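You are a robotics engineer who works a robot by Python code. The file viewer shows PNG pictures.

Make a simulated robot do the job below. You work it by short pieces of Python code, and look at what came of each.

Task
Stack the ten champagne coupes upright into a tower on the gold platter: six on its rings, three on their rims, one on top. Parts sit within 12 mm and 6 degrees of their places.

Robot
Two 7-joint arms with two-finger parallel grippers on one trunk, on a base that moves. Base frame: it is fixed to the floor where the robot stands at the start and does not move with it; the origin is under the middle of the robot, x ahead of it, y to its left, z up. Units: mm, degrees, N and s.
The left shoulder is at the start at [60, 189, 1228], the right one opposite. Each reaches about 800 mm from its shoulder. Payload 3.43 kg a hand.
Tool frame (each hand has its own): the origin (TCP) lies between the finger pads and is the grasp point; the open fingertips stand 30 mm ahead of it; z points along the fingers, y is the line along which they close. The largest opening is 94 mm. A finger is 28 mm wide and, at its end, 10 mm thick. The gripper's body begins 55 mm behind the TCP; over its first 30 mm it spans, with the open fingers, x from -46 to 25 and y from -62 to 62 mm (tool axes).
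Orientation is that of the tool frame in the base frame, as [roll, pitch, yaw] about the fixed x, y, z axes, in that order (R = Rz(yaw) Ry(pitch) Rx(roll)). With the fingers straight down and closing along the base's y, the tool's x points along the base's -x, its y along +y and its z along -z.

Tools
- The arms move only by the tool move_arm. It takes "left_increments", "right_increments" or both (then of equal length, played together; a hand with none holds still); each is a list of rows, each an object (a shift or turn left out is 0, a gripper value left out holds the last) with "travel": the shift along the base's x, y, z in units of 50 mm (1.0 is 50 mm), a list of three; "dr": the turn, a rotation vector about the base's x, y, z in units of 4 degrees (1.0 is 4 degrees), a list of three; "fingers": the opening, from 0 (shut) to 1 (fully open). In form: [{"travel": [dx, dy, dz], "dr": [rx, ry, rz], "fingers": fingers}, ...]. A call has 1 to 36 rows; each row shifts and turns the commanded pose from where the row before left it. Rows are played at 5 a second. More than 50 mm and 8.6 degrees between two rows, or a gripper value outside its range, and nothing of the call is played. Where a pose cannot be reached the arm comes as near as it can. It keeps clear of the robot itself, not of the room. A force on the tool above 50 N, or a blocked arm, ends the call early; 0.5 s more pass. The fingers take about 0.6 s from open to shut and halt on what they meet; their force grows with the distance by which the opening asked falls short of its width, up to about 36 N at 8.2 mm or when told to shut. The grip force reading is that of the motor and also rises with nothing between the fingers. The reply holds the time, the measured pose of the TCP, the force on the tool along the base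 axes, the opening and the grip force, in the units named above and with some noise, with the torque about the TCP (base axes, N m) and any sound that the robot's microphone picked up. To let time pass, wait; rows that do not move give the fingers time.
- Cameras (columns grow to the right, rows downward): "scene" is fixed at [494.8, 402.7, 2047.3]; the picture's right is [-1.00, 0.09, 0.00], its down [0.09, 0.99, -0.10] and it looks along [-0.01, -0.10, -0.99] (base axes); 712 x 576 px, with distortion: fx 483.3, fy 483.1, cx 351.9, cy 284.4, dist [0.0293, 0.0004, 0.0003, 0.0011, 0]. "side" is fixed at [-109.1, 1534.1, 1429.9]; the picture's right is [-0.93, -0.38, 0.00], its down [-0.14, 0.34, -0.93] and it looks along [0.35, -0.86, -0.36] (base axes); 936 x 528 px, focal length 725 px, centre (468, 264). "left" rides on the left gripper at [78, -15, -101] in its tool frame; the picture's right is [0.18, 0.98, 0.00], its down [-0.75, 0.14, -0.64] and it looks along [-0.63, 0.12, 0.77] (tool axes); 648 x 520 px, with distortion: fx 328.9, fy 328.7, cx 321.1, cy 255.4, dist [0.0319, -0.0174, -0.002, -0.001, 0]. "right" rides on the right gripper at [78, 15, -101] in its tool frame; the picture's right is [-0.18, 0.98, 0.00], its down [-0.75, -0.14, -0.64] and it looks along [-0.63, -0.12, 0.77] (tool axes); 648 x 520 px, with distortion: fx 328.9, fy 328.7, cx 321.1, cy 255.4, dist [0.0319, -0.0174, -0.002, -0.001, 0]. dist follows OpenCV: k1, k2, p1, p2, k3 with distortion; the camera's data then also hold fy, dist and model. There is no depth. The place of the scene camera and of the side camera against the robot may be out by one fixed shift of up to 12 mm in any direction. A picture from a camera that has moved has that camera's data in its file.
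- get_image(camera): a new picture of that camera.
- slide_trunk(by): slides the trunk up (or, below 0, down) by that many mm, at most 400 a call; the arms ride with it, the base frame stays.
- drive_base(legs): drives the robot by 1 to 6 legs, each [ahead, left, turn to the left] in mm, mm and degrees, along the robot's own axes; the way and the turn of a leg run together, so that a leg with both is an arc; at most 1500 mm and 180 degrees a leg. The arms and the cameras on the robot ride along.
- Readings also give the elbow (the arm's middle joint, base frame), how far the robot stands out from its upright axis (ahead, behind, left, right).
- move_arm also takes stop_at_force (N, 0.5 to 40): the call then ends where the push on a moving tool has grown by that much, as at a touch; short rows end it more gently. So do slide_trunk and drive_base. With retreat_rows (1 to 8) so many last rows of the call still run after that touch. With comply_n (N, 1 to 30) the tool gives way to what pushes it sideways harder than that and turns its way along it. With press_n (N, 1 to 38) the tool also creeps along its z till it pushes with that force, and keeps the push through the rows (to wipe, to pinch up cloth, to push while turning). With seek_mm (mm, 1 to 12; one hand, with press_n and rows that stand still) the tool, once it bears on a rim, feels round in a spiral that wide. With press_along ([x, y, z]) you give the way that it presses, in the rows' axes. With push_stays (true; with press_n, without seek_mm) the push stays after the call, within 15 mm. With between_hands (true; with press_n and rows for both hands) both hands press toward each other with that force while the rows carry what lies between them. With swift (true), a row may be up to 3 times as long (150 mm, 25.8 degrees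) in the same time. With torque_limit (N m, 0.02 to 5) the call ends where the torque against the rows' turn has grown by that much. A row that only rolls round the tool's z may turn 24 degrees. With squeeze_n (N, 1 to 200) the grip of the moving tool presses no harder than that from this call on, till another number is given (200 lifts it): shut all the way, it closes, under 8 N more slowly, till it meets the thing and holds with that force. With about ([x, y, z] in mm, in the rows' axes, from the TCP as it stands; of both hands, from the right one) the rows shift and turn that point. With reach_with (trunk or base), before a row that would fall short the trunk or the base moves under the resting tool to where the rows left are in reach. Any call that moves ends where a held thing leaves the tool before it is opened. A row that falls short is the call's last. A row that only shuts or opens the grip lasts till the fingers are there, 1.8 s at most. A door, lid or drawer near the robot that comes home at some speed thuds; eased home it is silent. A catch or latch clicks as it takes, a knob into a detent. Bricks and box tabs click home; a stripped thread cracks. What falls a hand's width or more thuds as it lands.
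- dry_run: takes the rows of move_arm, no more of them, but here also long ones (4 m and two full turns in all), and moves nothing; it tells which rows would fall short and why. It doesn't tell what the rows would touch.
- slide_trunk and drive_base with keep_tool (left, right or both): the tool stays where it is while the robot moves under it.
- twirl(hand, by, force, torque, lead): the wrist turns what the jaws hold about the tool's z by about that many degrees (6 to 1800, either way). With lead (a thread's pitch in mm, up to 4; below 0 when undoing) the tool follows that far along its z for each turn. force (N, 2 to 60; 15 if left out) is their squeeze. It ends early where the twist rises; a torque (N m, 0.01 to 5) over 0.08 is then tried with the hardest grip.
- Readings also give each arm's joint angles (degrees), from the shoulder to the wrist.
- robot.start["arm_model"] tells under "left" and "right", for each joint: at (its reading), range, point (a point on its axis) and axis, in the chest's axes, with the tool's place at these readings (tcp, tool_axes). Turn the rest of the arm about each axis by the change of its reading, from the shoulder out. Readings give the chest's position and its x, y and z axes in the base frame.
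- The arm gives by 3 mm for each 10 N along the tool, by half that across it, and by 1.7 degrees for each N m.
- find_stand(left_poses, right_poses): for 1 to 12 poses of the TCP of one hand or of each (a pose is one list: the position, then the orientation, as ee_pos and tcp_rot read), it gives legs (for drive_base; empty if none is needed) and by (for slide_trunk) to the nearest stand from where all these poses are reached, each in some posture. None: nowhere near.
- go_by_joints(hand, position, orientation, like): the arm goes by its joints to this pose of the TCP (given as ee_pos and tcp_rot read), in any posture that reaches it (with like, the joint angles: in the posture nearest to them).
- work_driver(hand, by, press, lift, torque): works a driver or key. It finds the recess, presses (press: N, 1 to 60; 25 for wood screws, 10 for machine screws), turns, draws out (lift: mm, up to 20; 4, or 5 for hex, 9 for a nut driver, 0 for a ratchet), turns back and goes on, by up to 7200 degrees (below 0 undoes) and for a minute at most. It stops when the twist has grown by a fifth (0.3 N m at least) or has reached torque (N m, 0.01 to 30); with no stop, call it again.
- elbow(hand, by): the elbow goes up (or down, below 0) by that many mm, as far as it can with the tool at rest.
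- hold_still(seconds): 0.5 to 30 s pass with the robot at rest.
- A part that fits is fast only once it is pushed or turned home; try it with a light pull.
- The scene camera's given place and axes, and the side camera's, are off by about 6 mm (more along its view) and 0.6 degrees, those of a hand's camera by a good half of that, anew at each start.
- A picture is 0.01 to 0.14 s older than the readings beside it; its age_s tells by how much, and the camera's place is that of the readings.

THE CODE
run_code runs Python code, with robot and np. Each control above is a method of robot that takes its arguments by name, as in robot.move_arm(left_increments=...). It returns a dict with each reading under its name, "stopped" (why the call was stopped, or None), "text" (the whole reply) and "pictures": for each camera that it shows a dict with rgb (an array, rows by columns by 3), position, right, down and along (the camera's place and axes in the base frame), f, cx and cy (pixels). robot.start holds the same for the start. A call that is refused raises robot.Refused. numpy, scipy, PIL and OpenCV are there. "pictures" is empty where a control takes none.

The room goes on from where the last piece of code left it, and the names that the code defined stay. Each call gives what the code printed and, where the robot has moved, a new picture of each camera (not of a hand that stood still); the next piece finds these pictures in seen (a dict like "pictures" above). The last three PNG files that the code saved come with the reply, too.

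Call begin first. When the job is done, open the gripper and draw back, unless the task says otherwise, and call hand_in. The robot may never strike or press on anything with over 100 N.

Request:
begin()

```text
The code runs in /workdir/runs/start0.
time_s: 0.0
left_ee_pos: [238.7, 499.3, 1041.1]
left_tcp_rot: [-179.9, 0.0, 180.0]
left_wrist_force: [0.0, 1.2, -0.7]
left_moment: [0.0, 0.01, 0.02]
left_grip_width: 94.1
left_finger_force: 0.0
left_joint angles: [60.2, 19.6, 26.4, 103.9, 0.0, 30.2, -60.2]
left_elbow: [153.9, 354.0, 1460.9]
right_ee_pos: [330.2, -112.9, 1090.9]
right_tcp_rot: [-179.9, 0.0, -179.9]
right_wrist_force: [-0.6, 0.3, 0.2]
right_moment: [0.02, -0.03, -0.02]
right_grip_width: 94.0
right_finger_force: 0.2
right_joint angles: [-15.4, 9.0, 14.4, 127.9, 0.0, 28.7, 15.4]
right_elbow: [177.2, -159.0, 1516.3]
trunk travel left (down, up): [-800.0, 190.0]
robot x, y, heading: [1.2, -2.0, 0.3]
stands out: [381.0, 230.0, 562.0, 268.0]
chest position: [1.8, 1.5, 1228.3]
chest axes: [[1.0, 0.0, -0.0008], [0.0, 1.0, -0.0011], [0.0008, 0.0011, 1.0]]
at 0 s; pictures: scene, right, left, side
```

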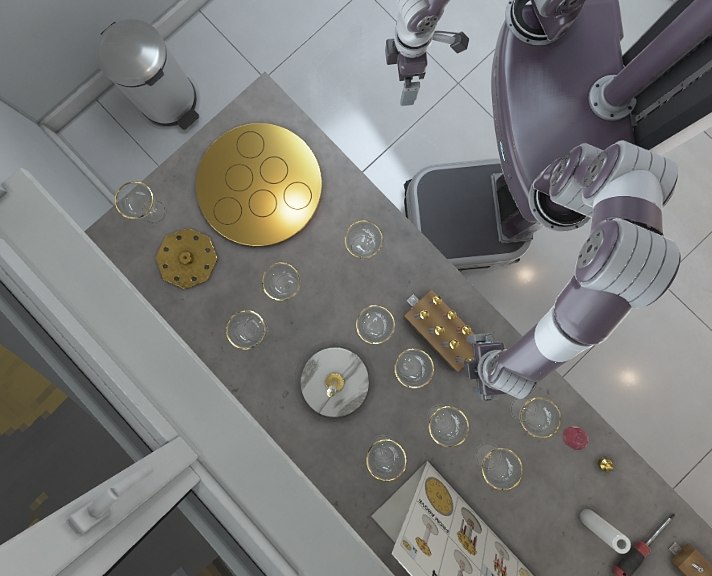

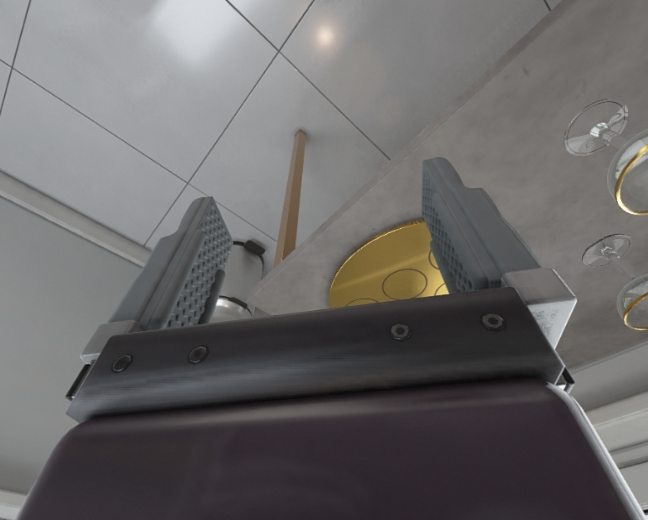

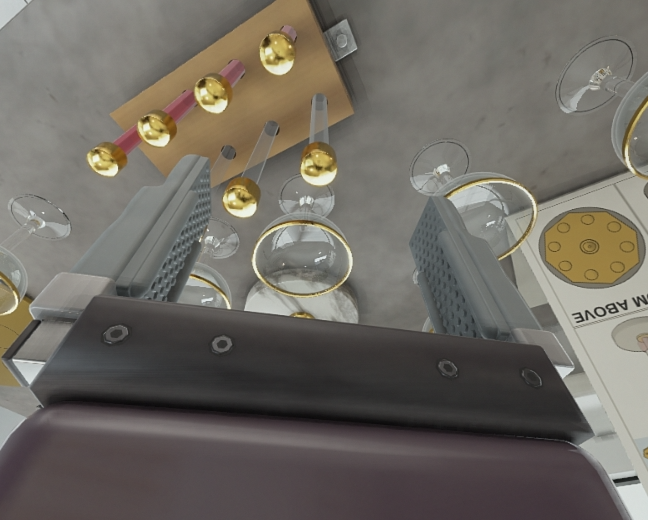

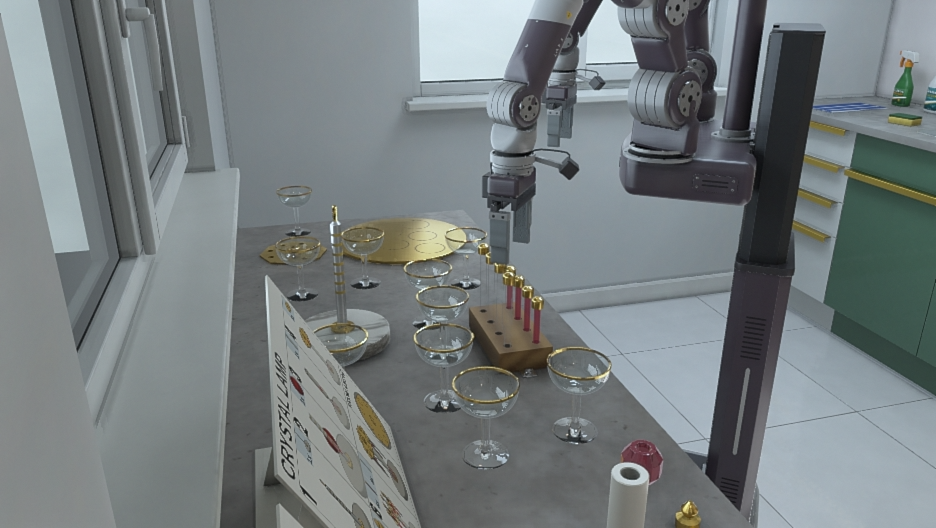

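```python
import cv2, json, os
from PIL import Image
print(robot.start.keys())
for k,v in robot.start.items():
    if k not in('pictures','text'): print(k, v)
for c,p in robot.start['pictures'].items():
    print(c,{k:(v if k!='rgb' else v.shape) for k,v in p.items()})
im=robot.start['pictures']['scene']['rgb']
Image.fromarray(im).resize((712*2,576*2),Image.LANCZOS).save('scene2.png')
im=robot.start['pictures']['side']['rgb']
Image.fromarray(im[150:528,200:750]).resize((550*3,378*3),Image.LANCZOS).save('side2.png')
print(os.getcwd(), os.listdir('.'))
```

```text
dict_keys(['stopped', 'text', 'time_s', 'left_ee_pos', 'left_tcp_rot', 'left_wrist_force', 'left_moment', 'left_grip_width', 'left_finger_force', 'left_joint angles', 'left_elbow', 'right_ee_pos', 'right_tcp_rot', 'right_wrist_force', 'right_moment', 'right_grip_width', 'right_finger_force', 'right_joint angles', 'right_elbow', 'trunk travel left (down, up)', 'robot x, y, heading', 'stands out', 'chest position', 'chest axes', 'pictures', 'arm_model'])
stopped None
time_s 0.0
left_ee_pos [238.7, 499.3, 1041.1]
left_tcp_rot [-179.9, 0.0, 180.0]
left_wrist_force [0.0, 1.2, -0.7]
left_moment [0.0, 0.01, 0.02]
left_grip_width 94.1
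left_finger_force 0.0
left_joint angles [60.2, 19.6, 26.4, 103.9, 0.0, 30.2, -60.2]
left_elbow [153.9, 354.0, 1460.9]
right_ee_pos [330.2, -112.9, 1090.9]
right_tcp_rot [-179.9, 0.0, -179.9]
right_wrist_force [-0.6, 0.3, 0.2]
right_moment [0.02, -0.03, -0.02]
right_grip_width 94.0
right_finger_force 0.2
right_joint angles [-15.4, 9.0, 14.4, 127.9, 0.0, 28.7, 15.4]
right_elbow [177.2, -159.0, 1516.3]
trunk travel left (down, up) [-800.0, 190.0]
robot x, y, heading [1.2, -2.0, 0.3]
stands out [381.0, 230.0, 562.0, 268.0]
chest position [1.8, 1.5, 1228.3]
chest axes [[1.0, 0.0, -0.0008], [0.0, 1.0, -0.0011], [0.0008, 0.0011, 1.0]]
arm_model {'left': {'at': [60.16, 19.56, 26.4, 103.87, -0.01, 30.16, -60.16], 'range': [[-129.0, 129.0], [-18.0, 155.0], [-26.0, 95.0], [2.0, 147.0], [-164.0, 164.0], [-115.0, 55.0], [-172.0, 172.0]], 'point': [[59.1, 187.6, -99.3], [59.1, 187.5, 0.7], [85.4, 233.4, 150.3], [154.1, 353.2, 235.9], [190.7, 417.0, 178.6], [236.8, 497.4, 19.7], [236.9, 497.4, -50.3]], 'axis': [[-0.0008, -0.0011, 1.0], [-0.8674, 0.4976, -0.0001], [-0.8674, 0.4976, -0.0001], [-0.8674, 0.4976, -0.0001], [-0.2507, -0.4368, 0.8639], [-0.8674, 0.4976, -0.0001], [-0.0007, -0.0011, 1.0]], 'slides': [False, False, False, False, False, False, False], 'tcp': [237.0, 497.6, -185.3], 'tool_axes': [[-1.0, 0.0, -0.0007], [0.0, 1.0, 0.0011], [0.0007, 0.0011, -1.0]]}, 'right': {'at': [-15.44, 8.97, 14.39, 127.9, -0.01, 28.73, 15.44], 'range': [[-129.0, 129.0], [-18.0, 155.0], [-26.0, 95.0], [2.0, 147.0], [-164.0, 164.0], [-115.0, 55.0], [-172.0, 172.0]], 'point': [[59.1, -190.1, -99.8], [59.1, -190.2, 0.2], [82.8, -183.8, 157.1], [174.1, -158.7, 289.2], [243.5, -139.5, 230.0], [328.9, -115.8, 68.8], [328.9, -115.7, -1.2]], 'axis': [[0.0008, 0.0011, -1.0], [-0.2662, 0.9639, 0.0009], [-0.2662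, 0.9639, 0.0009], [-0.2662, 0.9639, 0.0009], [0.4641, 0.129, -0.8764], [-0.2663, 0.9639, 0.0008], [0.0008, 0.0011, -1.0]], 'slides': [False, False, False, False, False, False, False], 'tcp': [329.1, -115.5, -136.2], 'tool_axes': [[-1.0, -0.0001, -0.0008], [-0.0001, 1.0, 0.0011], [0.0008, 0.0011, -1.0]]}}
scene {'position': array([ 494.8,  402.7, 2047.3]), 'right': array([-0.9959,  0.091 ,  0.    ]), 'down': array([ 0.0905,  0.9904, -0.1045]), 'along': array([-0.0095, -0.1041, -0.9945]), 'f': 483.3, 'cx': 351.9, 'cy': 284.4, 'fy': 483.1, 'dist': array([0.0293, 0.0004, 0.0003, 0.0011, 0.    ]), 'model': 'radial', 'age_s': 0.025, 'rgb': (576, 712, 3)}
right {'position': array([ 253.6,  -95.8, 1191.5]), 'right': array([ 0.1841,  0.9829, -0.0025]), 'down': array([ 0.7538, -0.1395,  0.6422]), 'along': array([ 0.6309, -0.12  , -0.7665]), 'f': 328.9, 'cx': 321.1, 'cy': 255.4, 'fy': 328.7, 'dist': array([ 0.0319, -0.0174, -0.002 , -0.001 ,  0.    ]), 'model': 'radial', 'age_s': 0.02, 'rgb': (520, 648, 3)}
left {'position': array([ 160.6,  485.8, 1140.2]), 'right': array([-0.1838,  0.9829, -0.0028]), 'down': array([0.7539, 0.1428, 0.6413]), 'along': array([ 0.6308,  0.1157, -0.7674]), 'f': 328.9, 'cx': 321.1, 'cy': 255.4, 'fy': 328.7, 'dist': array([ 0.0319, -0.0174, -0.002 , -0.001 ,  0.    ]), 'model': 'radial', 'age_s': 0.033, 'rgb': (520, 648, 3)}
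side {'position': array([-109.1, 1534.1, 1429.9]), 'right': array([-0.926 , -0.3775,  0.    ]), 'down': array([-0.1374,  0.337 , -0.9314]), 'along': array([ 0.3516, -0.8625, -0.3639]), 'f': 725.3, 'cx': 468.0, 'cy': 264.0, 'age_s': 0.039, 'rgb': (528, 936, 3)}
/workdir/runs/start0 ['now.json', '.link', 'scene2.png', '.new', '.mark', 'side2.png', '.shown', 'printed.txt', 'pics']
at 0 s; pictures: scene2.png, side2.png
```

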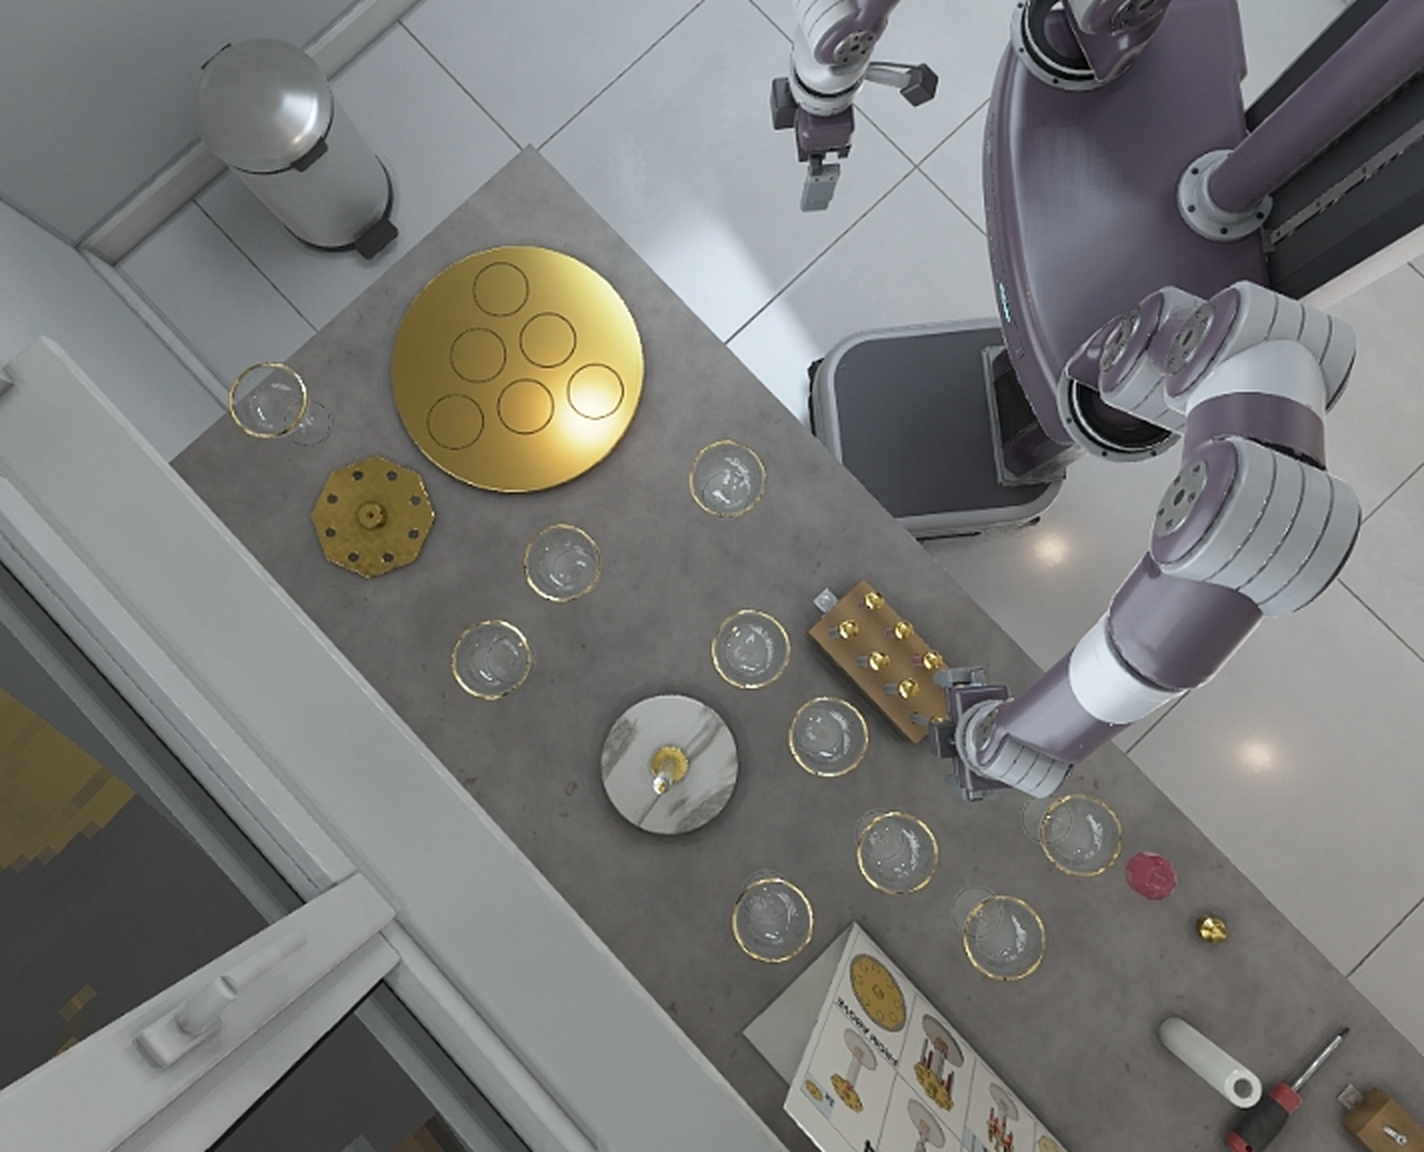

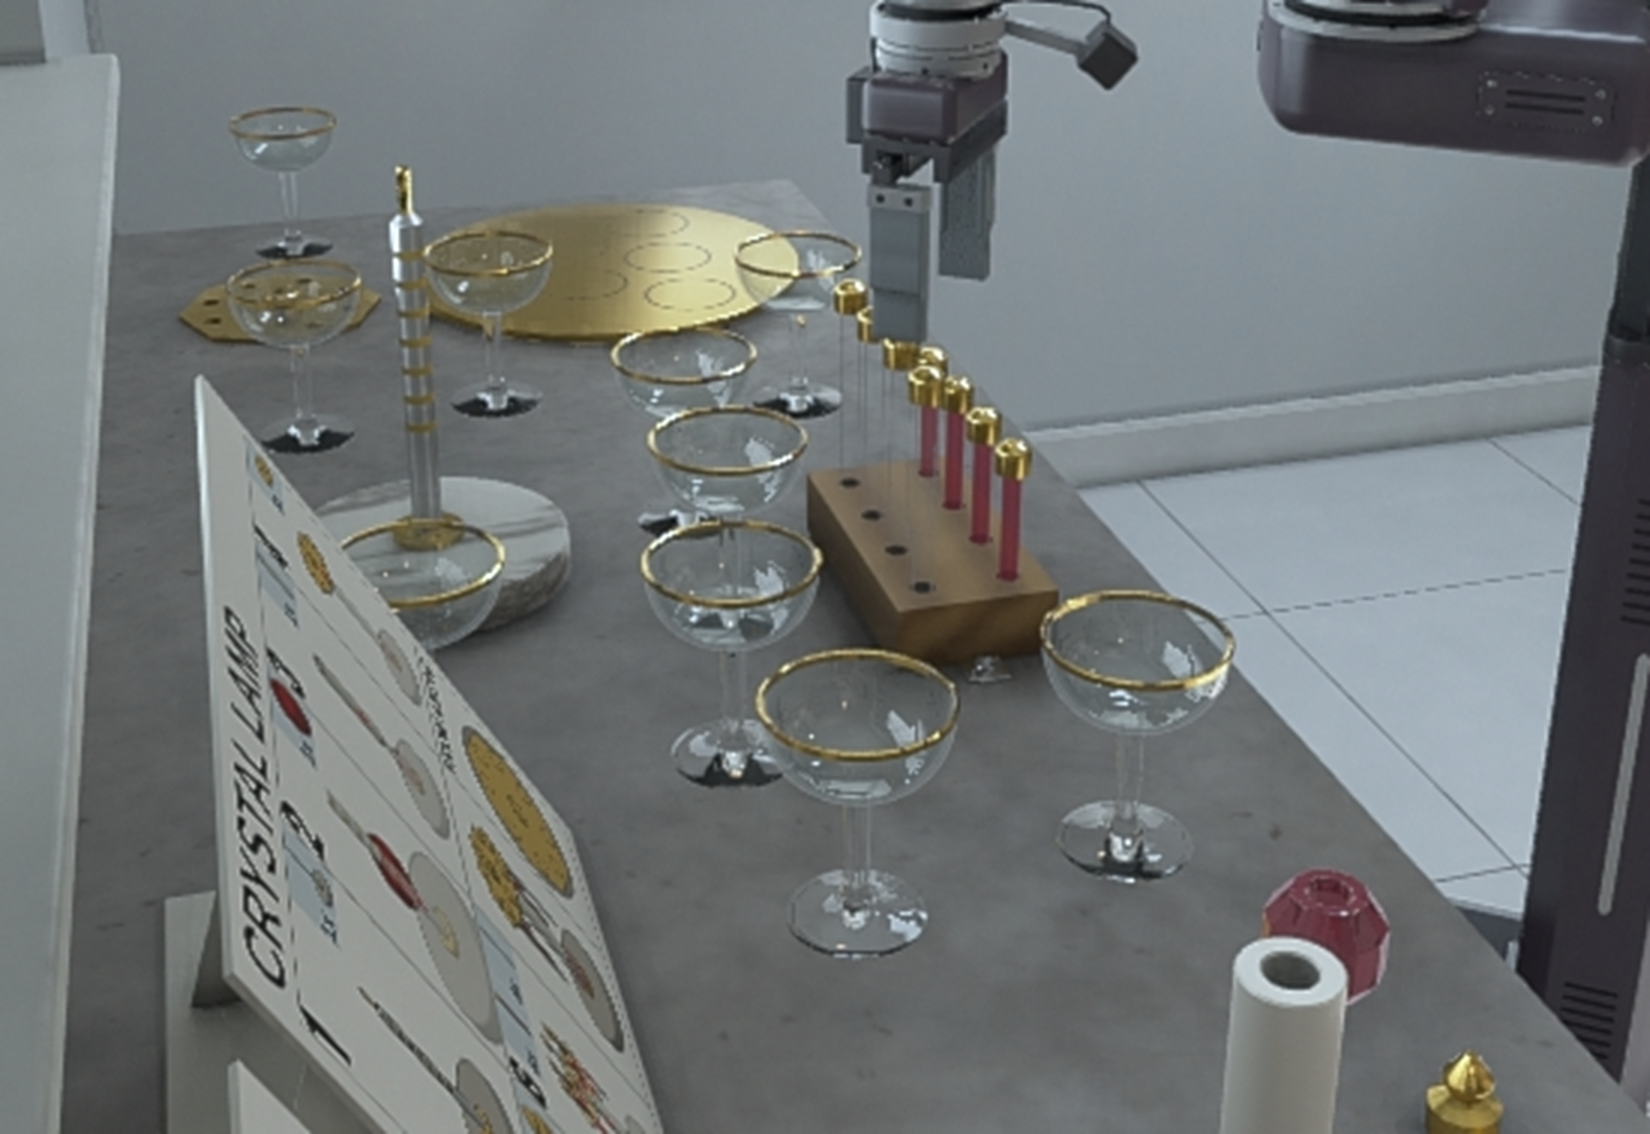

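```python
from scipy.spatial.transform import Rotation as Rot
from scipy.optimize import least_squares
np.set_printoptions(precision=1,suppress=True,linewidth=160)
def Kd(p):
    K=np.array([[p['f'],0,p['cx']],[0,p.get('fy',p['f']),p['cy']],[0,0,1.]])
    d=np.array(p.get('dist',np.zeros(5)),float)
    return K,d
def camR(p):
    R=np.array([p['right'],p['down'],p['along']],float)
    u,s,vt=np.linalg.svd(R); return u@vt
def ray(p,uv):
    K,d=Kd(p)
    uv=np.array(uv,float).reshape(-1,1,2)
    n=cv2.undistortPoints(uv,K,d).reshape(-1,2)
    v=np.c_[n,np.ones(len(n))]@camR(p)
    return v/np.linalg.norm(v,axis=1)[:,None]
def onz(p,uv,z):
    v=ray(p,uv); o=np.array(p['position'])
    r=o+v*((z-o[2])/v[:,2])[:,None]
    return r[0] if np.ndim(uv)==1 else r
def proj(p,X):
    K,d=Kd(p); X=np.array(X,float); one=X.ndim==1
    Xc=(X.reshape(-1,3)-p['position'])@camR(p).T
    uv,_=cv2.projectPoints(Xc,np.zeros(3),np.zeros(3),K,d)
    uv=uv.reshape(-1,2)
    return uv[0] if one else uv
def tri(obs):
    A=np.zeros((3,3));b=np.zeros(3);L=[]
    for p,uv in obs:
        v=ray(p,uv)[0];M=np.eye(3)-np.outer(v,v);A+=M;b+=M@p['position'];L.append((M,p['position']))
    X=np.linalg.solve(A,b)
    return X,[round(float(np.linalg.norm(M@(X-o))),1) for M,o in L]
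S=robot.start['pictures']
sc2=lambda u,v:((u+.5)/2-.5,(v+.5)/2-.5)
sd2=lambda u,v:((u+.5)/3-.5+200,(v+.5)/3-.5+150)
pairs={'A':((268,400),(283,122)),'B':((727,479),(798,252)),'C':((562,563),(489,252)),'D':((491,659),(294,282)),'E':((750,649),(684,354)),'F':((828,736),(727,438)),'G':((897,852),(731,562)),'H':((773,920),(418,562)),'I':((1003,937),(857,703)),'J':((1081,835),(1138,640))}
for k,(a,b) in pairs.items():
    print(k,*tri([(S['scene'],sc2(*a)),(S['side'],sd2(*b))]))
print('footI',*tri([(S['scene'],sc2(980,915)),(S['side'],sd2(858,912))]))
print('footJ',*tri([(S['scene'],sc2(1049,822)),(S['side'],sd2(1125,838))]))
print('footA',*tri([(S['scene'],sc2(308,422)),(S['side'],sd2(294,248))]))
print('corner',*tri([(S['scene'],sc2(529,144)),(S['side'],sd2(793,180))]))
print('ring',*tri([(S['scene'],sc2(595,391)),(S['side'],sd2(689,294))]))
print('ring',*tri([(S['scene'],sc2(549,339)),(S['side'],sd2(667,257))]))
print('lamp top',*tri([(S['scene'],sc2(659,788)),(S['side'],sd2(403,168))]))
print('peg',*tri([(S['scene'],sc2(849,629)),(S['side'],sd2(850,284))]))
print('peg',*tri([(S['scene'],sc2(873,600)),(S['side'],sd2(931,350))]))
print('card',*tri([(S['scene'],sc2(785,1107)),(S['side'],sd2(200,376))]))
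print('sill',*tri([(S['scene'],sc2(44,336)),(S['side'],sd2(114,56))]))
```

```text
A [978.5  40.1 930.8] [1.3, 1.3]
B [447.7 181.6 927.8] [0.1, 0.1]
C [649.7 263.7 927.7] [1.3, 1.3]
D [740.7 368.  927.2] [2.6, 2.6]
E [441. 383. 925.] [1.3, 1.3]
F [362.5 490.3 924.3] [2.2, 2.2]
G [298.8 626.3 921.5] [2.8, 2.8]
H [445.9 687.9 921.9] [2.9, 2.9]
I [191.2 728.4 919.3] [2.5, 2.5]
J [ 88.5 624.9 919.8] [1.2, 1.2]
footI [187.1 732.2 809.8] [3.5, 3.5]
footJ [ 87.1 627.8 810.7] [2.2, 2.2]
footA [979.3  37.2 816.4] [2.6, 2.6]
corner [ 662.  -319.   813.7] [3.0, 3.0]
ring [604.3  30.7 823.6] [1.2, 1.2]
ring [658.7 -43.2 824.6] [1.8, 1.8]
lamp top [ 552.   514.6 1070.7] [2.2, 2.2]
peg [333.6 372.1 982.8] [1.4, 1.4]
peg [293.6 339.2 933.5] [0.1, 0.1]
card [ 459.8  821.8 1072.4] [4.5, 4.5]
sill [1226.6  -53.4  943.4] [2.5, 2.5]
at 0 s; pictures: none, as the robot has not moved
```

```python
P=S['scene']
e=onz(P,[sc2(529,144),sc2(1424,1052),sc2(172,462)],812)
print(e); d=e[1]-e[0]; hd=np.degrees(np.arctan2(d[1],d[0]))-90; print('heading',hd)
HD=hd
U=np.array([np.cos(np.radians(HD)),np.sin(np.radians(HD)),0]);V=np.array([-U[1],U[0],0]);Z=np.array([0,0,1.])
def T(X): X=np.array(X,float); return np.stack([X@U,X@V,X@Z],-1)
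def B(u,v,z): return u*U+v*V+z*Z
# ortho picture in table frame at given z
def ortho(p,z,ur,vr,s=1.0):
    us=np.arange(ur[1],ur[0],-1/s); vs=np.arange(vr[1],vr[0],-1/s)
    vv,uu=np.meshgrid(vs,us)
    X=uu[...,None]*U+vv[...,None]*V+z*Z
    uv=proj(p,X.reshape(-1,3)).reshape(*uu.shape,2).astype(np.float32)
    return cv2.remap(p['rgb'],uv[...,0],uv[...,1],cv2.INTER_CUBIC)
def grid(im,ur,vr,s,step=100):
    im=im.copy()
    for u in range(int(np.ceil(ur[0]/step))*step,ur[1],step):
        y=int((ur[1]-u)*s); cv2.line(im,(0,y),(im.shape[1],y),(0,255,255),1); cv2.putText(im,str(u),(2,y-2),0,.45,(255,255,0),1)
    for v in range(int(np.ceil(vr[0]/step))*step,vr[1],step):
        x=int((vr[1]-v)*s); cv2.line(im,(x,0),(x,im.shape[0]),(0,255,255),1); cv2.putText(im,str(v),(x+2,12),0,.45,(255,255,0),1)
    return im
ur,vr=(-100,1050),(-800,800)
Image.fromarray(grid(ortho(P,815,ur,vr,1),ur,vr,1)).save('ortho.png')
G0={}
for k,(a,b) in pairs.items():
    G0[k]=tri([(S['scene'],sc2(*a)),(S['side'],sd2(*b))])[0]; print(k,T(G0[k]))
rings0=onz(P,[sc2(*q) for q in [(455,421),(525,406),(478,354),(595,391),(549,339),(501,289)]],823)
print(T(rings0)); 
from scipy.spatial.distance import pdist
print(np.sort(pdist(rings0)))
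print('base',onz(P,[sc2(812,370),sc2(830,340),sc2(915,535),sc2(1060,490)],200))
```

```text
[[ 664.9 -318.5  812. ]
 [-318.5  928.1  812. ]
 [1154.5   72.1  812. ]]
heading 38.26733298834742
A [ 793.1 -574.5  930.8]
B [ 464.  -134.8  927.8]
C [ 673.4 -195.3  927.7]
D [ 809.4 -169.8  927.2]
E [583.5  27.6 925. ]
F [588.2 160.4 924.3]
G [622.5 306.7 921.5]
H [776.1 264.  921.9]
I [601.3 453.5 919.3]
J [456.5 435.8 919.8]
[[ 650.4 -445.2  823. ]
 [ 571.4 -397.8  823. ]
 [ 569.1 -490.8  823. ]
 [ 492.1 -350.1  823. ]
 [ 488.4 -442.2  823. ]
 [ 488.5 -534.9  823. ]]
[ 91.9  92.1  92.2  92.6  92.7  93.   93.2  94.1  94.2 160.2 160.4 162.  184.7 184.8 185.1]
base [[ 231.2 -162.9  200. ]
 [ 189.9 -219.8  200. ]
 [  67.2  180.1  200. ]
 [-219.8  118.5  200. ]]
at 0 s; pictures: ortho.png
```

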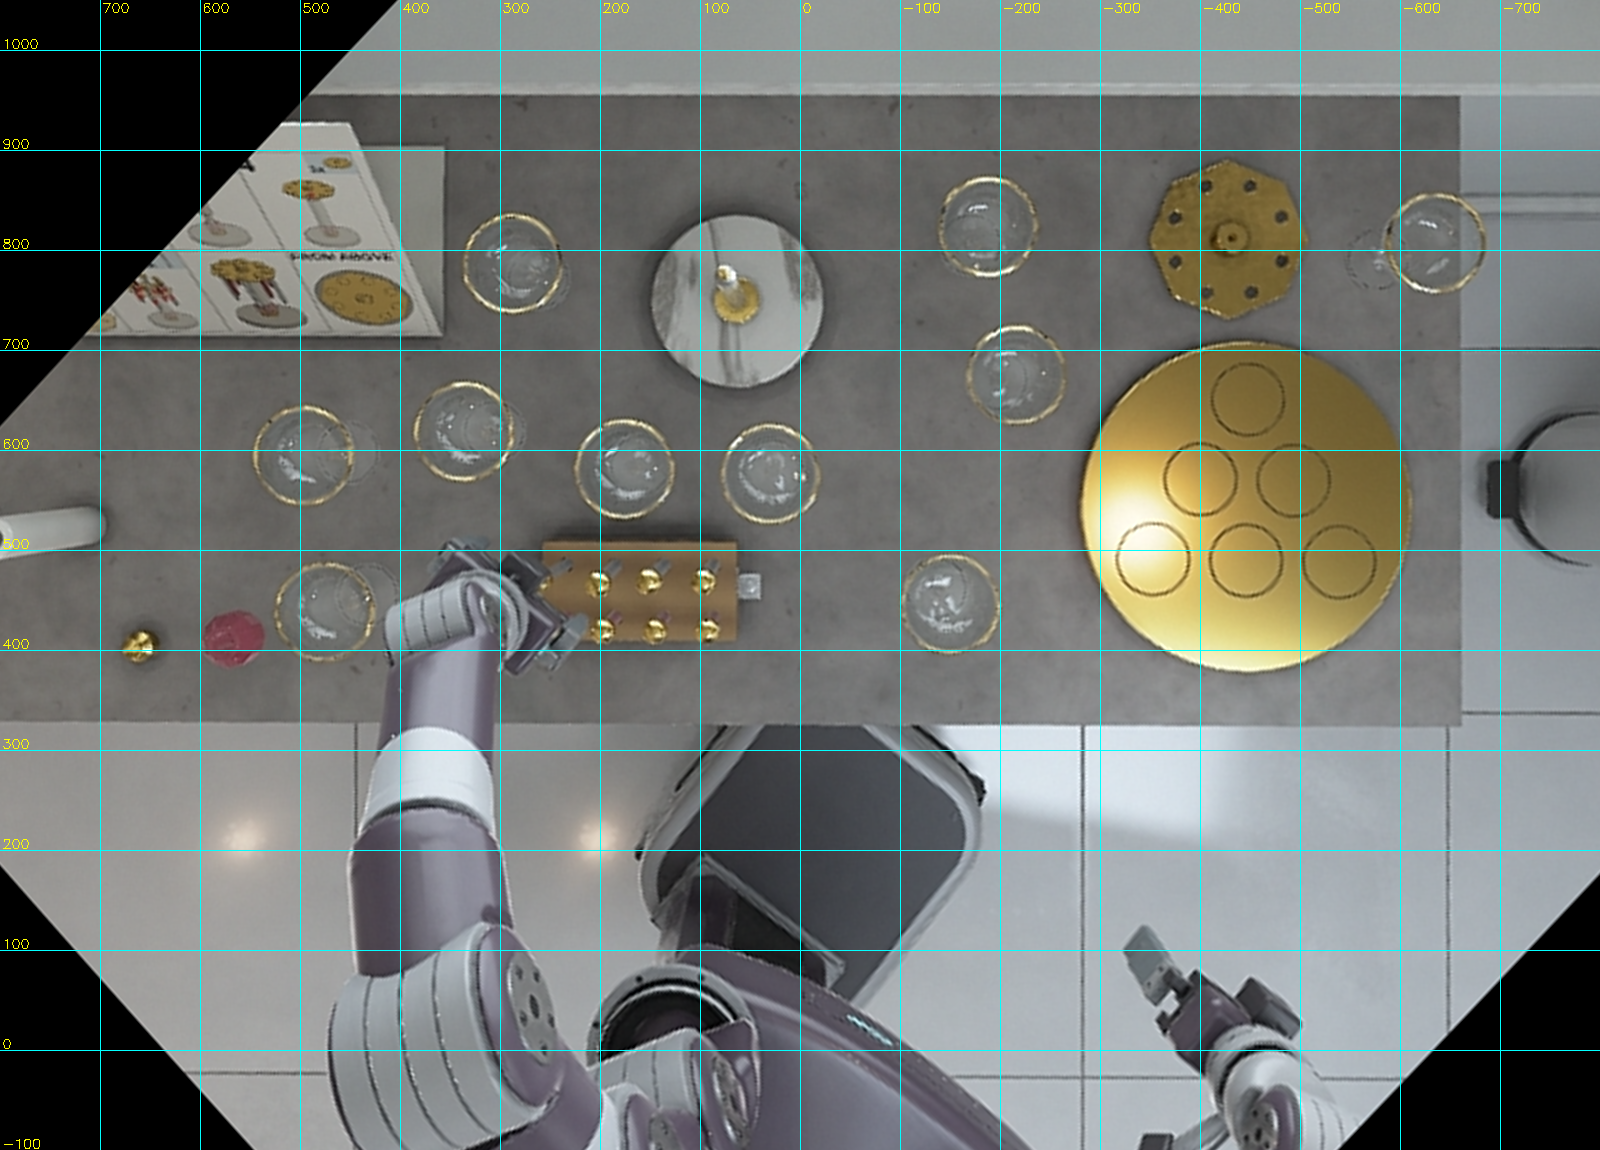

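```python
AM=robot.start['arm_model']
def fk(h,q,full=False):
    m=AM[h]; R=np.eye(3); t=np.zeros(3); pts=[]
    for i in range(7):
        p=np.array(m['point'][i]); a=np.array(m['axis'][i]); a=a/np.linalg.norm(a)
        pts.append(R@p+t)
        Ri=Rot.from_rotvec(a*np.radians(q[i]-m['at'][i])).as_matrix()
        t=t+R@(p-Ri@p); R=R@Ri
    P_=R@np.array(m['tcp'])+t; RR=R@np.array(m['tool_axes']).T
    return (P_,RR,np.array(pts)) if full else (P_,RR)
def toolR(yaw,tilt,up=True):
    # yaw: heading of the fingers in base, tilt: below horizontal
    y,t=np.radians([yaw,tilt])
    z=np.array([np.cos(y)*np.cos(t),np.sin(y)*np.cos(t),-np.sin(t)])
    x=np.array([np.cos(y)*np.sin(t),np.sin(y)*np.sin(t),np.cos(t)])*(1 if up else -1)
    return np.c_[x,np.cross(z,x),z]
def rpy(R): return Rot.from_matrix(R).as_euler('xyz',degrees=True)
def Rrpy(a): return Rot.from_euler('xyz',a,degrees=True).as_matrix()
def ik(h,p,R,q0,w=0.02,marg=3):
    rg=np.array(AM[h]['range']); lo,hi=rg[:,0]+marg,rg[:,1]-marg
    q0=np.clip(np.array(q0,float),lo+.01,hi-.01)
    def f(q):
        a,b=fk(h,q); return np.r_[a-p,Rot.from_matrix(b@R.T).as_rotvec()*300,w*(q-q0)]
    r=least_squares(f,q0,bounds=(lo,hi),max_nfev=60)
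    return r.x,np.linalg.norm(r.fun[:3]),np.degrees(np.linalg.norm(r.fun[3:6])/300)
print(fk('right',AM['right']['at'],True)[2])
import time
t0=time.time()
for seedname,seed in [('j7+',[0,30,30,80,0,-40,165]),('j7-',[0,30,30,80,0,-40,-165]),('j5+',[0,30,30,80,150,40,0]),('j5-',[0,30,30,80,-150,40,0])]:
  for yaw in (-45,-30,-15,0,15,30,45):
    w=np.array([59+400,-190,-300.])
    R=toolR(yaw,20); p=w+R[:,2]*205
    q,e1,e2=ik('right',p,R,seed)
    print(seedname,yaw,q,round(e1,1),round(e2,1))
print(time.time()-t0)
```

```text
[[  59.1 -190.1  -99.8]
 [  59.1 -190.2    0.2]
 [  82.8 -183.8  157.1]
 [ 174.1 -158.7  289.2]
 [ 243.5 -139.5  230. ]
 [ 328.9 -115.8   68.8]
 [ 328.9 -115.7   -1.2]]
j7+ -45 [  0.   78.3  28.7  58.1  50.1 -60.  167.9] 0.0 0.0
j7+ -30 [  0.   74.2  40.1  47.7  35.1 -54.8 169. ] 0.0 0.0
j7+ -15 [  0.   69.7  65.   16.   21.3 -42.1 169. ] 0.0 0.0
j7+ 0 [ -3.2  70.8  70.    5.   12.2 -35.5 169. ] 8.4 4.6
j7+ 15 [ -3.8  96.2 -12.1  88.2  -5.2 -61.8 169. ] 8.4 11.2
j7+ 30 [ -2.9  95.4 -12.3  94.2 -21.6 -67.6 169. ] 23.9 11.4
j7+ 45 [ -2.2  95.  -12.3  97.6 -36.7 -70.4 169. ] 32.7 10.4
j7- -45 [   2.2   94.9  -12.3   97.7   36.7  -70.5 -169. ] 32.9 10.5
j7- -30 [   2.9   95.4  -12.3   94.3   21.6  -67.7 -169. ] 24.1 11.5
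j7- -15 [   3.9   96.2  -12.1   88.2    5.1  -61.8 -169. ] 8.4 11.3
j7- 0 [   3.2   70.8   70.     5.   -12.3  -35.5 -169. ] 8.6 4.7
j7- 15 [   0.    69.7   65.4   15.3  -21.4  -41.8 -169. ] 0.0 0.0
j7- 30 [   0.    74.    40.7   47.1  -35.2  -54.6 -169. ] 0.0 0.0
j7- 45 [   0.    78.3   28.7   58.1  -50.1  -59.9 -168. ] 0.0 0.0
j5+ -45 [ 24.6  55.3  85.5   5.  161.   27.6  24.9] 71.6 29.0
j5+ -30 [ 18.1  63.3  76.7   5.  161.   30.3  20.7] 52.6 21.4
j5+ -15 [ 11.6  68.5  71.3   5.  161.   32.7  17. ] 34.0 13.8
j5+ 0 [  5.2  70.8  69.6   5.  161.   35.3  13.7] 15.3 6.2
j5+ 15 [  0.   70.9  52.1  34.5 161.   48.4   7.6] 0.0 0.0
j5+ 30 [  0.   71.6  49.3  37.8 143.4  52.   13.3] 0.0 0.0
j5+ 45 [  0.   69.6  63.1  19.1 122.6  52.   25. ] 0.0 0.0
j5- -45 [   0.    69.7   63.4   18.7 -122.5   52.   -25.2] 0.0 0.0
j5- -30 [   0.    71.5   49.5   37.5 -143.4   52.   -13.5] 0.0 0.0
j5- -15 [  -0.    71.    51.9   34.7 -161.    48.5   -7.7] 0.0 0.0
j5- 0 [  -5.1   70.8   69.5    5.  -161.    35.3  -13.8] 15.3 6.2
j5- 15 [ -11.5   68.5   71.3    5.  -161.    32.7  -17.2] 33.9 13.8
j5- 30 [ -18.    63.4   76.7    5.  -161.    30.2  -20.8] 52.6 21.4
j5- 45 [ -24.6   55.3   85.5    5.  -161.    27.5  -25.1] 71.4 28.9
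3.72302508354187
at 0 s; pictures: none, as the robot has not moved
```

```python
last=dict(robot.start)
def upd(r):
    for k,v in r.items():
        if k!='pictures': last[k]=v
    return r
def pose(h='right'): return np.array(last[h+'_ee_pos'],float),Rrpy(last[h+'_tcp_rot'])
def st(h='right'):
    p,R=pose(h); z=R[:,2]
    print(f"t={last['time_s']} stop={last['stopped']} T={T(p)} yaw={np.degrees(np.arctan2(z[1],z[0]))-HD:.1f} tilt={-np.degrees(np.arcsin(z[2])):.1f} roll={np.degrees(np.arcsin(R[2,1])):.2f} q={last[h+'_joint angles']} w={last[h+'_grip_width']} gf={last[h+'_finger_force']} F={last[h+'_wrist_force']} M={last[h+'_moment']} base={last['robot x, y, heading']} chest={last['chest position']}")
def mkrows(p0,R0,p1,R1,step=30,astep=5,ease=True,fingers=None,nmin=1):
    d=np.array(p1)-p0; rv=Rot.from_matrix(R1@R0.T).as_rotvec(degrees=True)
    n=max(nmin,int(np.ceil(max(np.linalg.norm(d)/step,np.linalg.norm(rv)/astep))))
    w=np.ones(n)
    if ease and n>=2:
        w=np.r_[.33,.67,np.ones(max(n-2,0)),.67,.33]
    w=w/w.sum()
    rows=[{'travel':list(map(float,d*x/50)),'dr':list(map(float,rv*x/4))} for x in w]
    if fingers is not None:
        for r in rows: r['fingers']=float(fingers)
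    return rows
def play(h,rows,**kw):
    r=None
    for i in range(0,len(rows),36):
        r=upd(robot.move_arm(**{h+'_increments':rows[i:i+36]},**kw))
        if r['stopped']: print('STOPPED',r['stopped']); break
    return r
p,R=pose('left')
r=play('left',mkrows(p,R,p+[0,0,120],R)+mkrows(p+[0,0,120],R,np.array([130,470,1160.]),R))
print(r['text'])
```

```text
time_s: 3.4
left_ee_pos: [129.4, 469.2, 1161.1]
left_tcp_rot: [-179.9, -0.1, 180.0]
left_wrist_force: [0.0, 0.0, -0.2]
left_moment: [0.0, 0.0, 0.01]
left_grip_width: 94.1
left_finger_force: 0.0
left_joint angles: [76.1, -3.5, 20.0, 117.4, 0.0, 46.2, -76.1]
left_elbow: [75.3, 255.1, 1529.1]
right_ee_pos: [330.2, -112.9, 1090.9]
right_tcp_rot: [-179.9, -0.1, -179.9]
right_wrist_force: [0.5, 0.4, -0.4]
right_moment: [0.0, 0.0, -0.01]
right_grip_width: 94.0
right_finger_force: 0.0
right_joint angles: [-15.5, 9.1, 14.4, 127.8, -0.1, 28.8, 15.6]
right_elbow: [174.1, -157.6, 1516.8]
left joints allow a turn about the tool's z of: [90.0, -240.0]
trunk travel left (down, up): [-800.0, 190.0]
robot x, y, heading: [1.2, -2.0, 0.3]
stands out: [381.0, 230.0, 531.0, 269.0]
chest position: [1.4, 1.1, 1228.3]
chest axes: [[1.0, 0.0, -0.0004], [0.0, 1.0, -0.0008], [0.0004, 0.0008, 1.0]]
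at 3 s; pictures: scene, left, side
```

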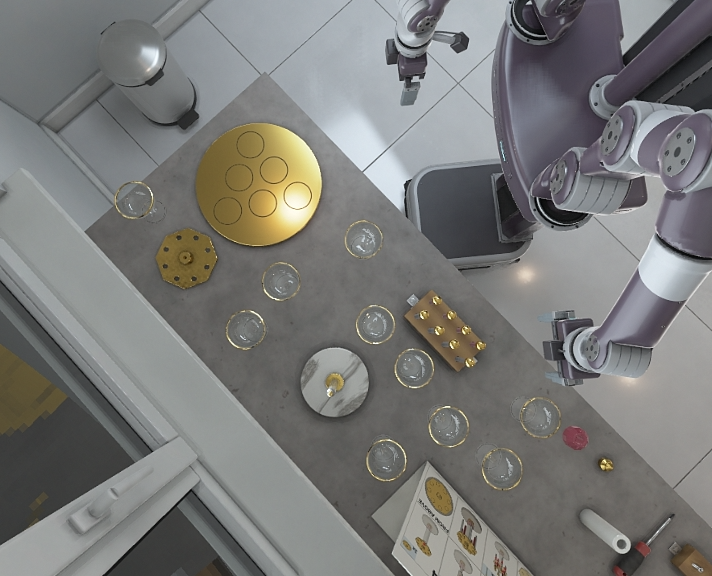

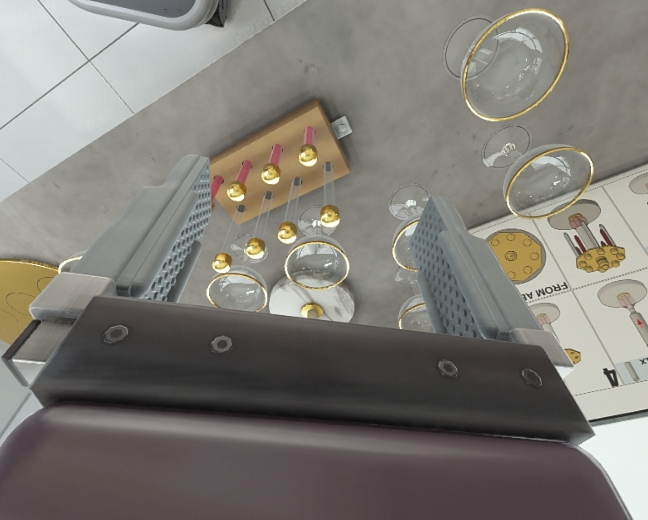

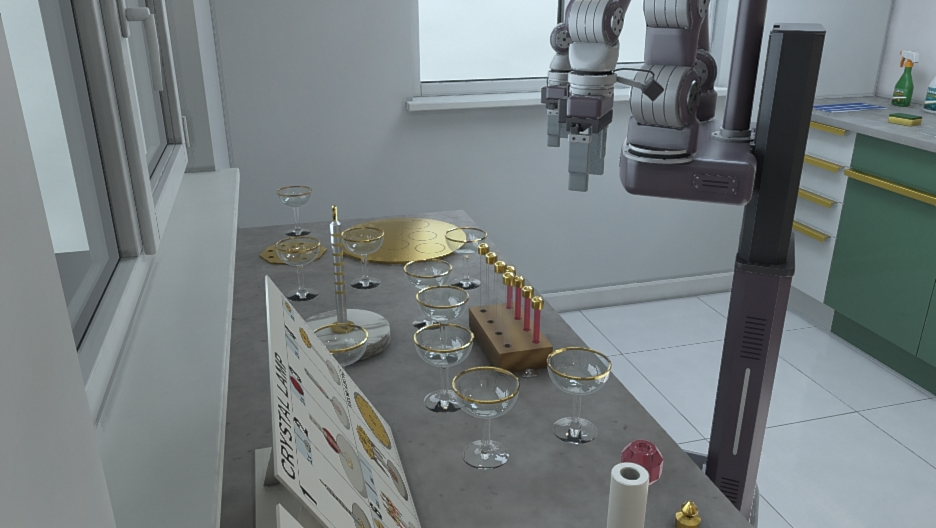

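```python
def chest(): return np.array(last['chest position'],float),np.array(last['chest axes'],float).T
def TR(yaw,tilt): return toolR(yaw+HD,tilt)
def posrows(poses,p0,R0):
    rows=[]
    for p,R in poses:
        rows.append({'travel':list(map(float,(p-p0)/50)),'dr':list(map(float,Rot.from_matrix(R@R0.T).as_rotvec(degrees=True)/4))}); p0,R0=p,R
    return rows
c,Rc=chest()
pt=B(480,-480,1120);Rt=TR(10,25)
q0=np.array(last['right_joint angles'])
q1,e1,e2=ik('right',Rc.T@(pt-c),Rc.T@Rt,[0,40,30,80,-35,-55,-160]); print(q1,e1,e2)
path=[]
for s in np.linspace(0,1,35)[1:]:
    a,b=fk('right',q0+(q1-q0)*s); path.append((c+Rc@a,Rc@b))
print(T(np.array([x[0] for x in path]))[::3])
rows=posrows(path,*pose())
print(max(np.linalg.norm(r['dr'])*4 for r in rows))
print(robot.dry_run(right_increments=rows)['text'])
```

```text
[   3.4   48.3   14.9   72.1  -81.8  -45.9 -129.8] 0.009586591059719306 0.0025747692668558505
[[ 201.9 -307.3 1090.7]
 [ 241.8 -344.1 1090.3]
 [ 281.2 -377.4 1093. ]
 [ 319.2 -406.7 1098.2]
 [ 354.9 -431.3 1104.8]
 [ 387.4 -451.1 1112.1]
 [ 416.  -465.8 1119. ]
 [ 439.9 -475.8 1124.6]
 [ 458.7 -481.5 1128.1]
 [ 471.8 -483.6 1128.7]
 [ 479.  -482.8 1126.1]
 [ 480.  -480.  1120. ]]
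6.720400689573963
every row is in reach
at 3 s; pictures: scene, side
```

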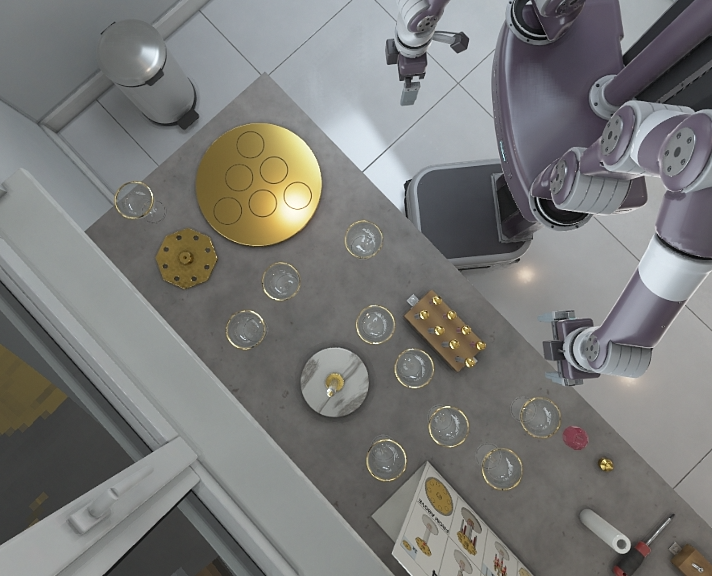

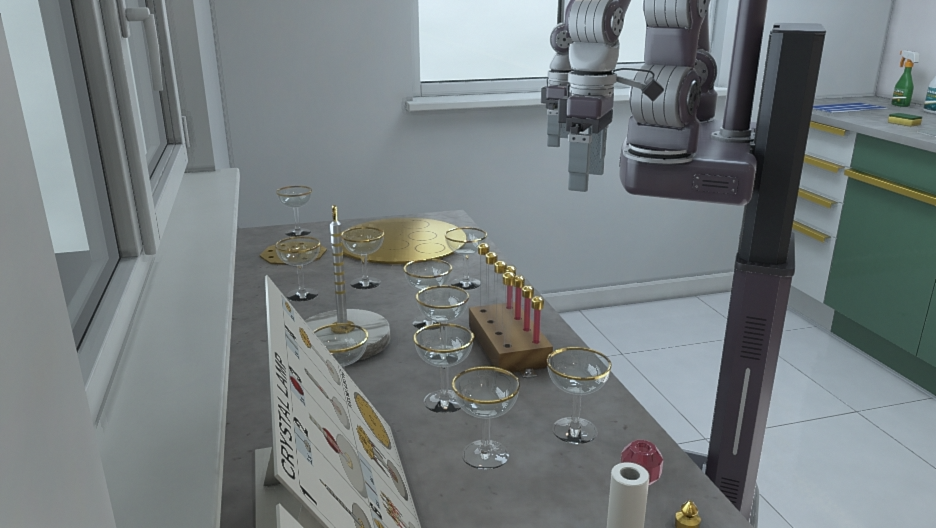

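```python
r=play('right',rows); st(); print(r['text'])
```

```text
t=11.3 stop=None T=[ 477.2 -480.2 1119.9] yaw=9.7 tilt=25.2 roll=-0.04 q=[3.6, 49.5, 10.9, 75.8, -80.9, -45.9, -131.0] w=94.0 gf=0.0 F=[0.1, -0.6, -0.1] M=[0.01, 0.01, -0.01] base=[1.2, -2.0, 0.3] chest=[2.1, 0.3, 1227.8]
time_s: 11.3
left_ee_pos: [129.7, 468.0, 1160.1]
left_tcp_rot: [-179.9, -0.1, 180.0]
left_wrist_force: [0.4, -1.1, -0.8]
left_moment: [0.02, -0.01, 0.0]
left_grip_width: 94.1
left_finger_force: 0.1
left_joint angles: [76.2, -3.5, 20.0, 117.4, 0.0, 46.2, -76.2]
left_elbow: [76.7, 256.2, 1529.9]
right_ee_pos: [672.1, -81.5, 1119.9]
right_tcp_rot: [-179.9, -64.8, 47.9]
right_wrist_force: [0.1, -0.6, -0.1]
right_moment: [0.01, 0.01, -0.01]
right_grip_width: 94.0
right_finger_force: 0.0
right_joint angles: [3.6, 49.5, 10.9, 75.8, -80.9, -45.9, -131.0]
right_elbow: [337.0, -206.9, 1381.1]
right joints allow a turn about the tool's z of: [300.0, -40.0]
trunk travel left (down, up): [-800.0, 190.0]
robot x, y, heading: [1.2, -2.0, 0.3]
stands out: [737.0, 230.0, 531.0, 275.0]
chest position: [2.1, 0.3, 1227.8]
chest axes: [[1.0, 0.0, -0.0013], [0.0, 1.0, -0.0006], [0.0013, 0.0006, 1.0]]
at 11 s; pictures: scene, right, side
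```

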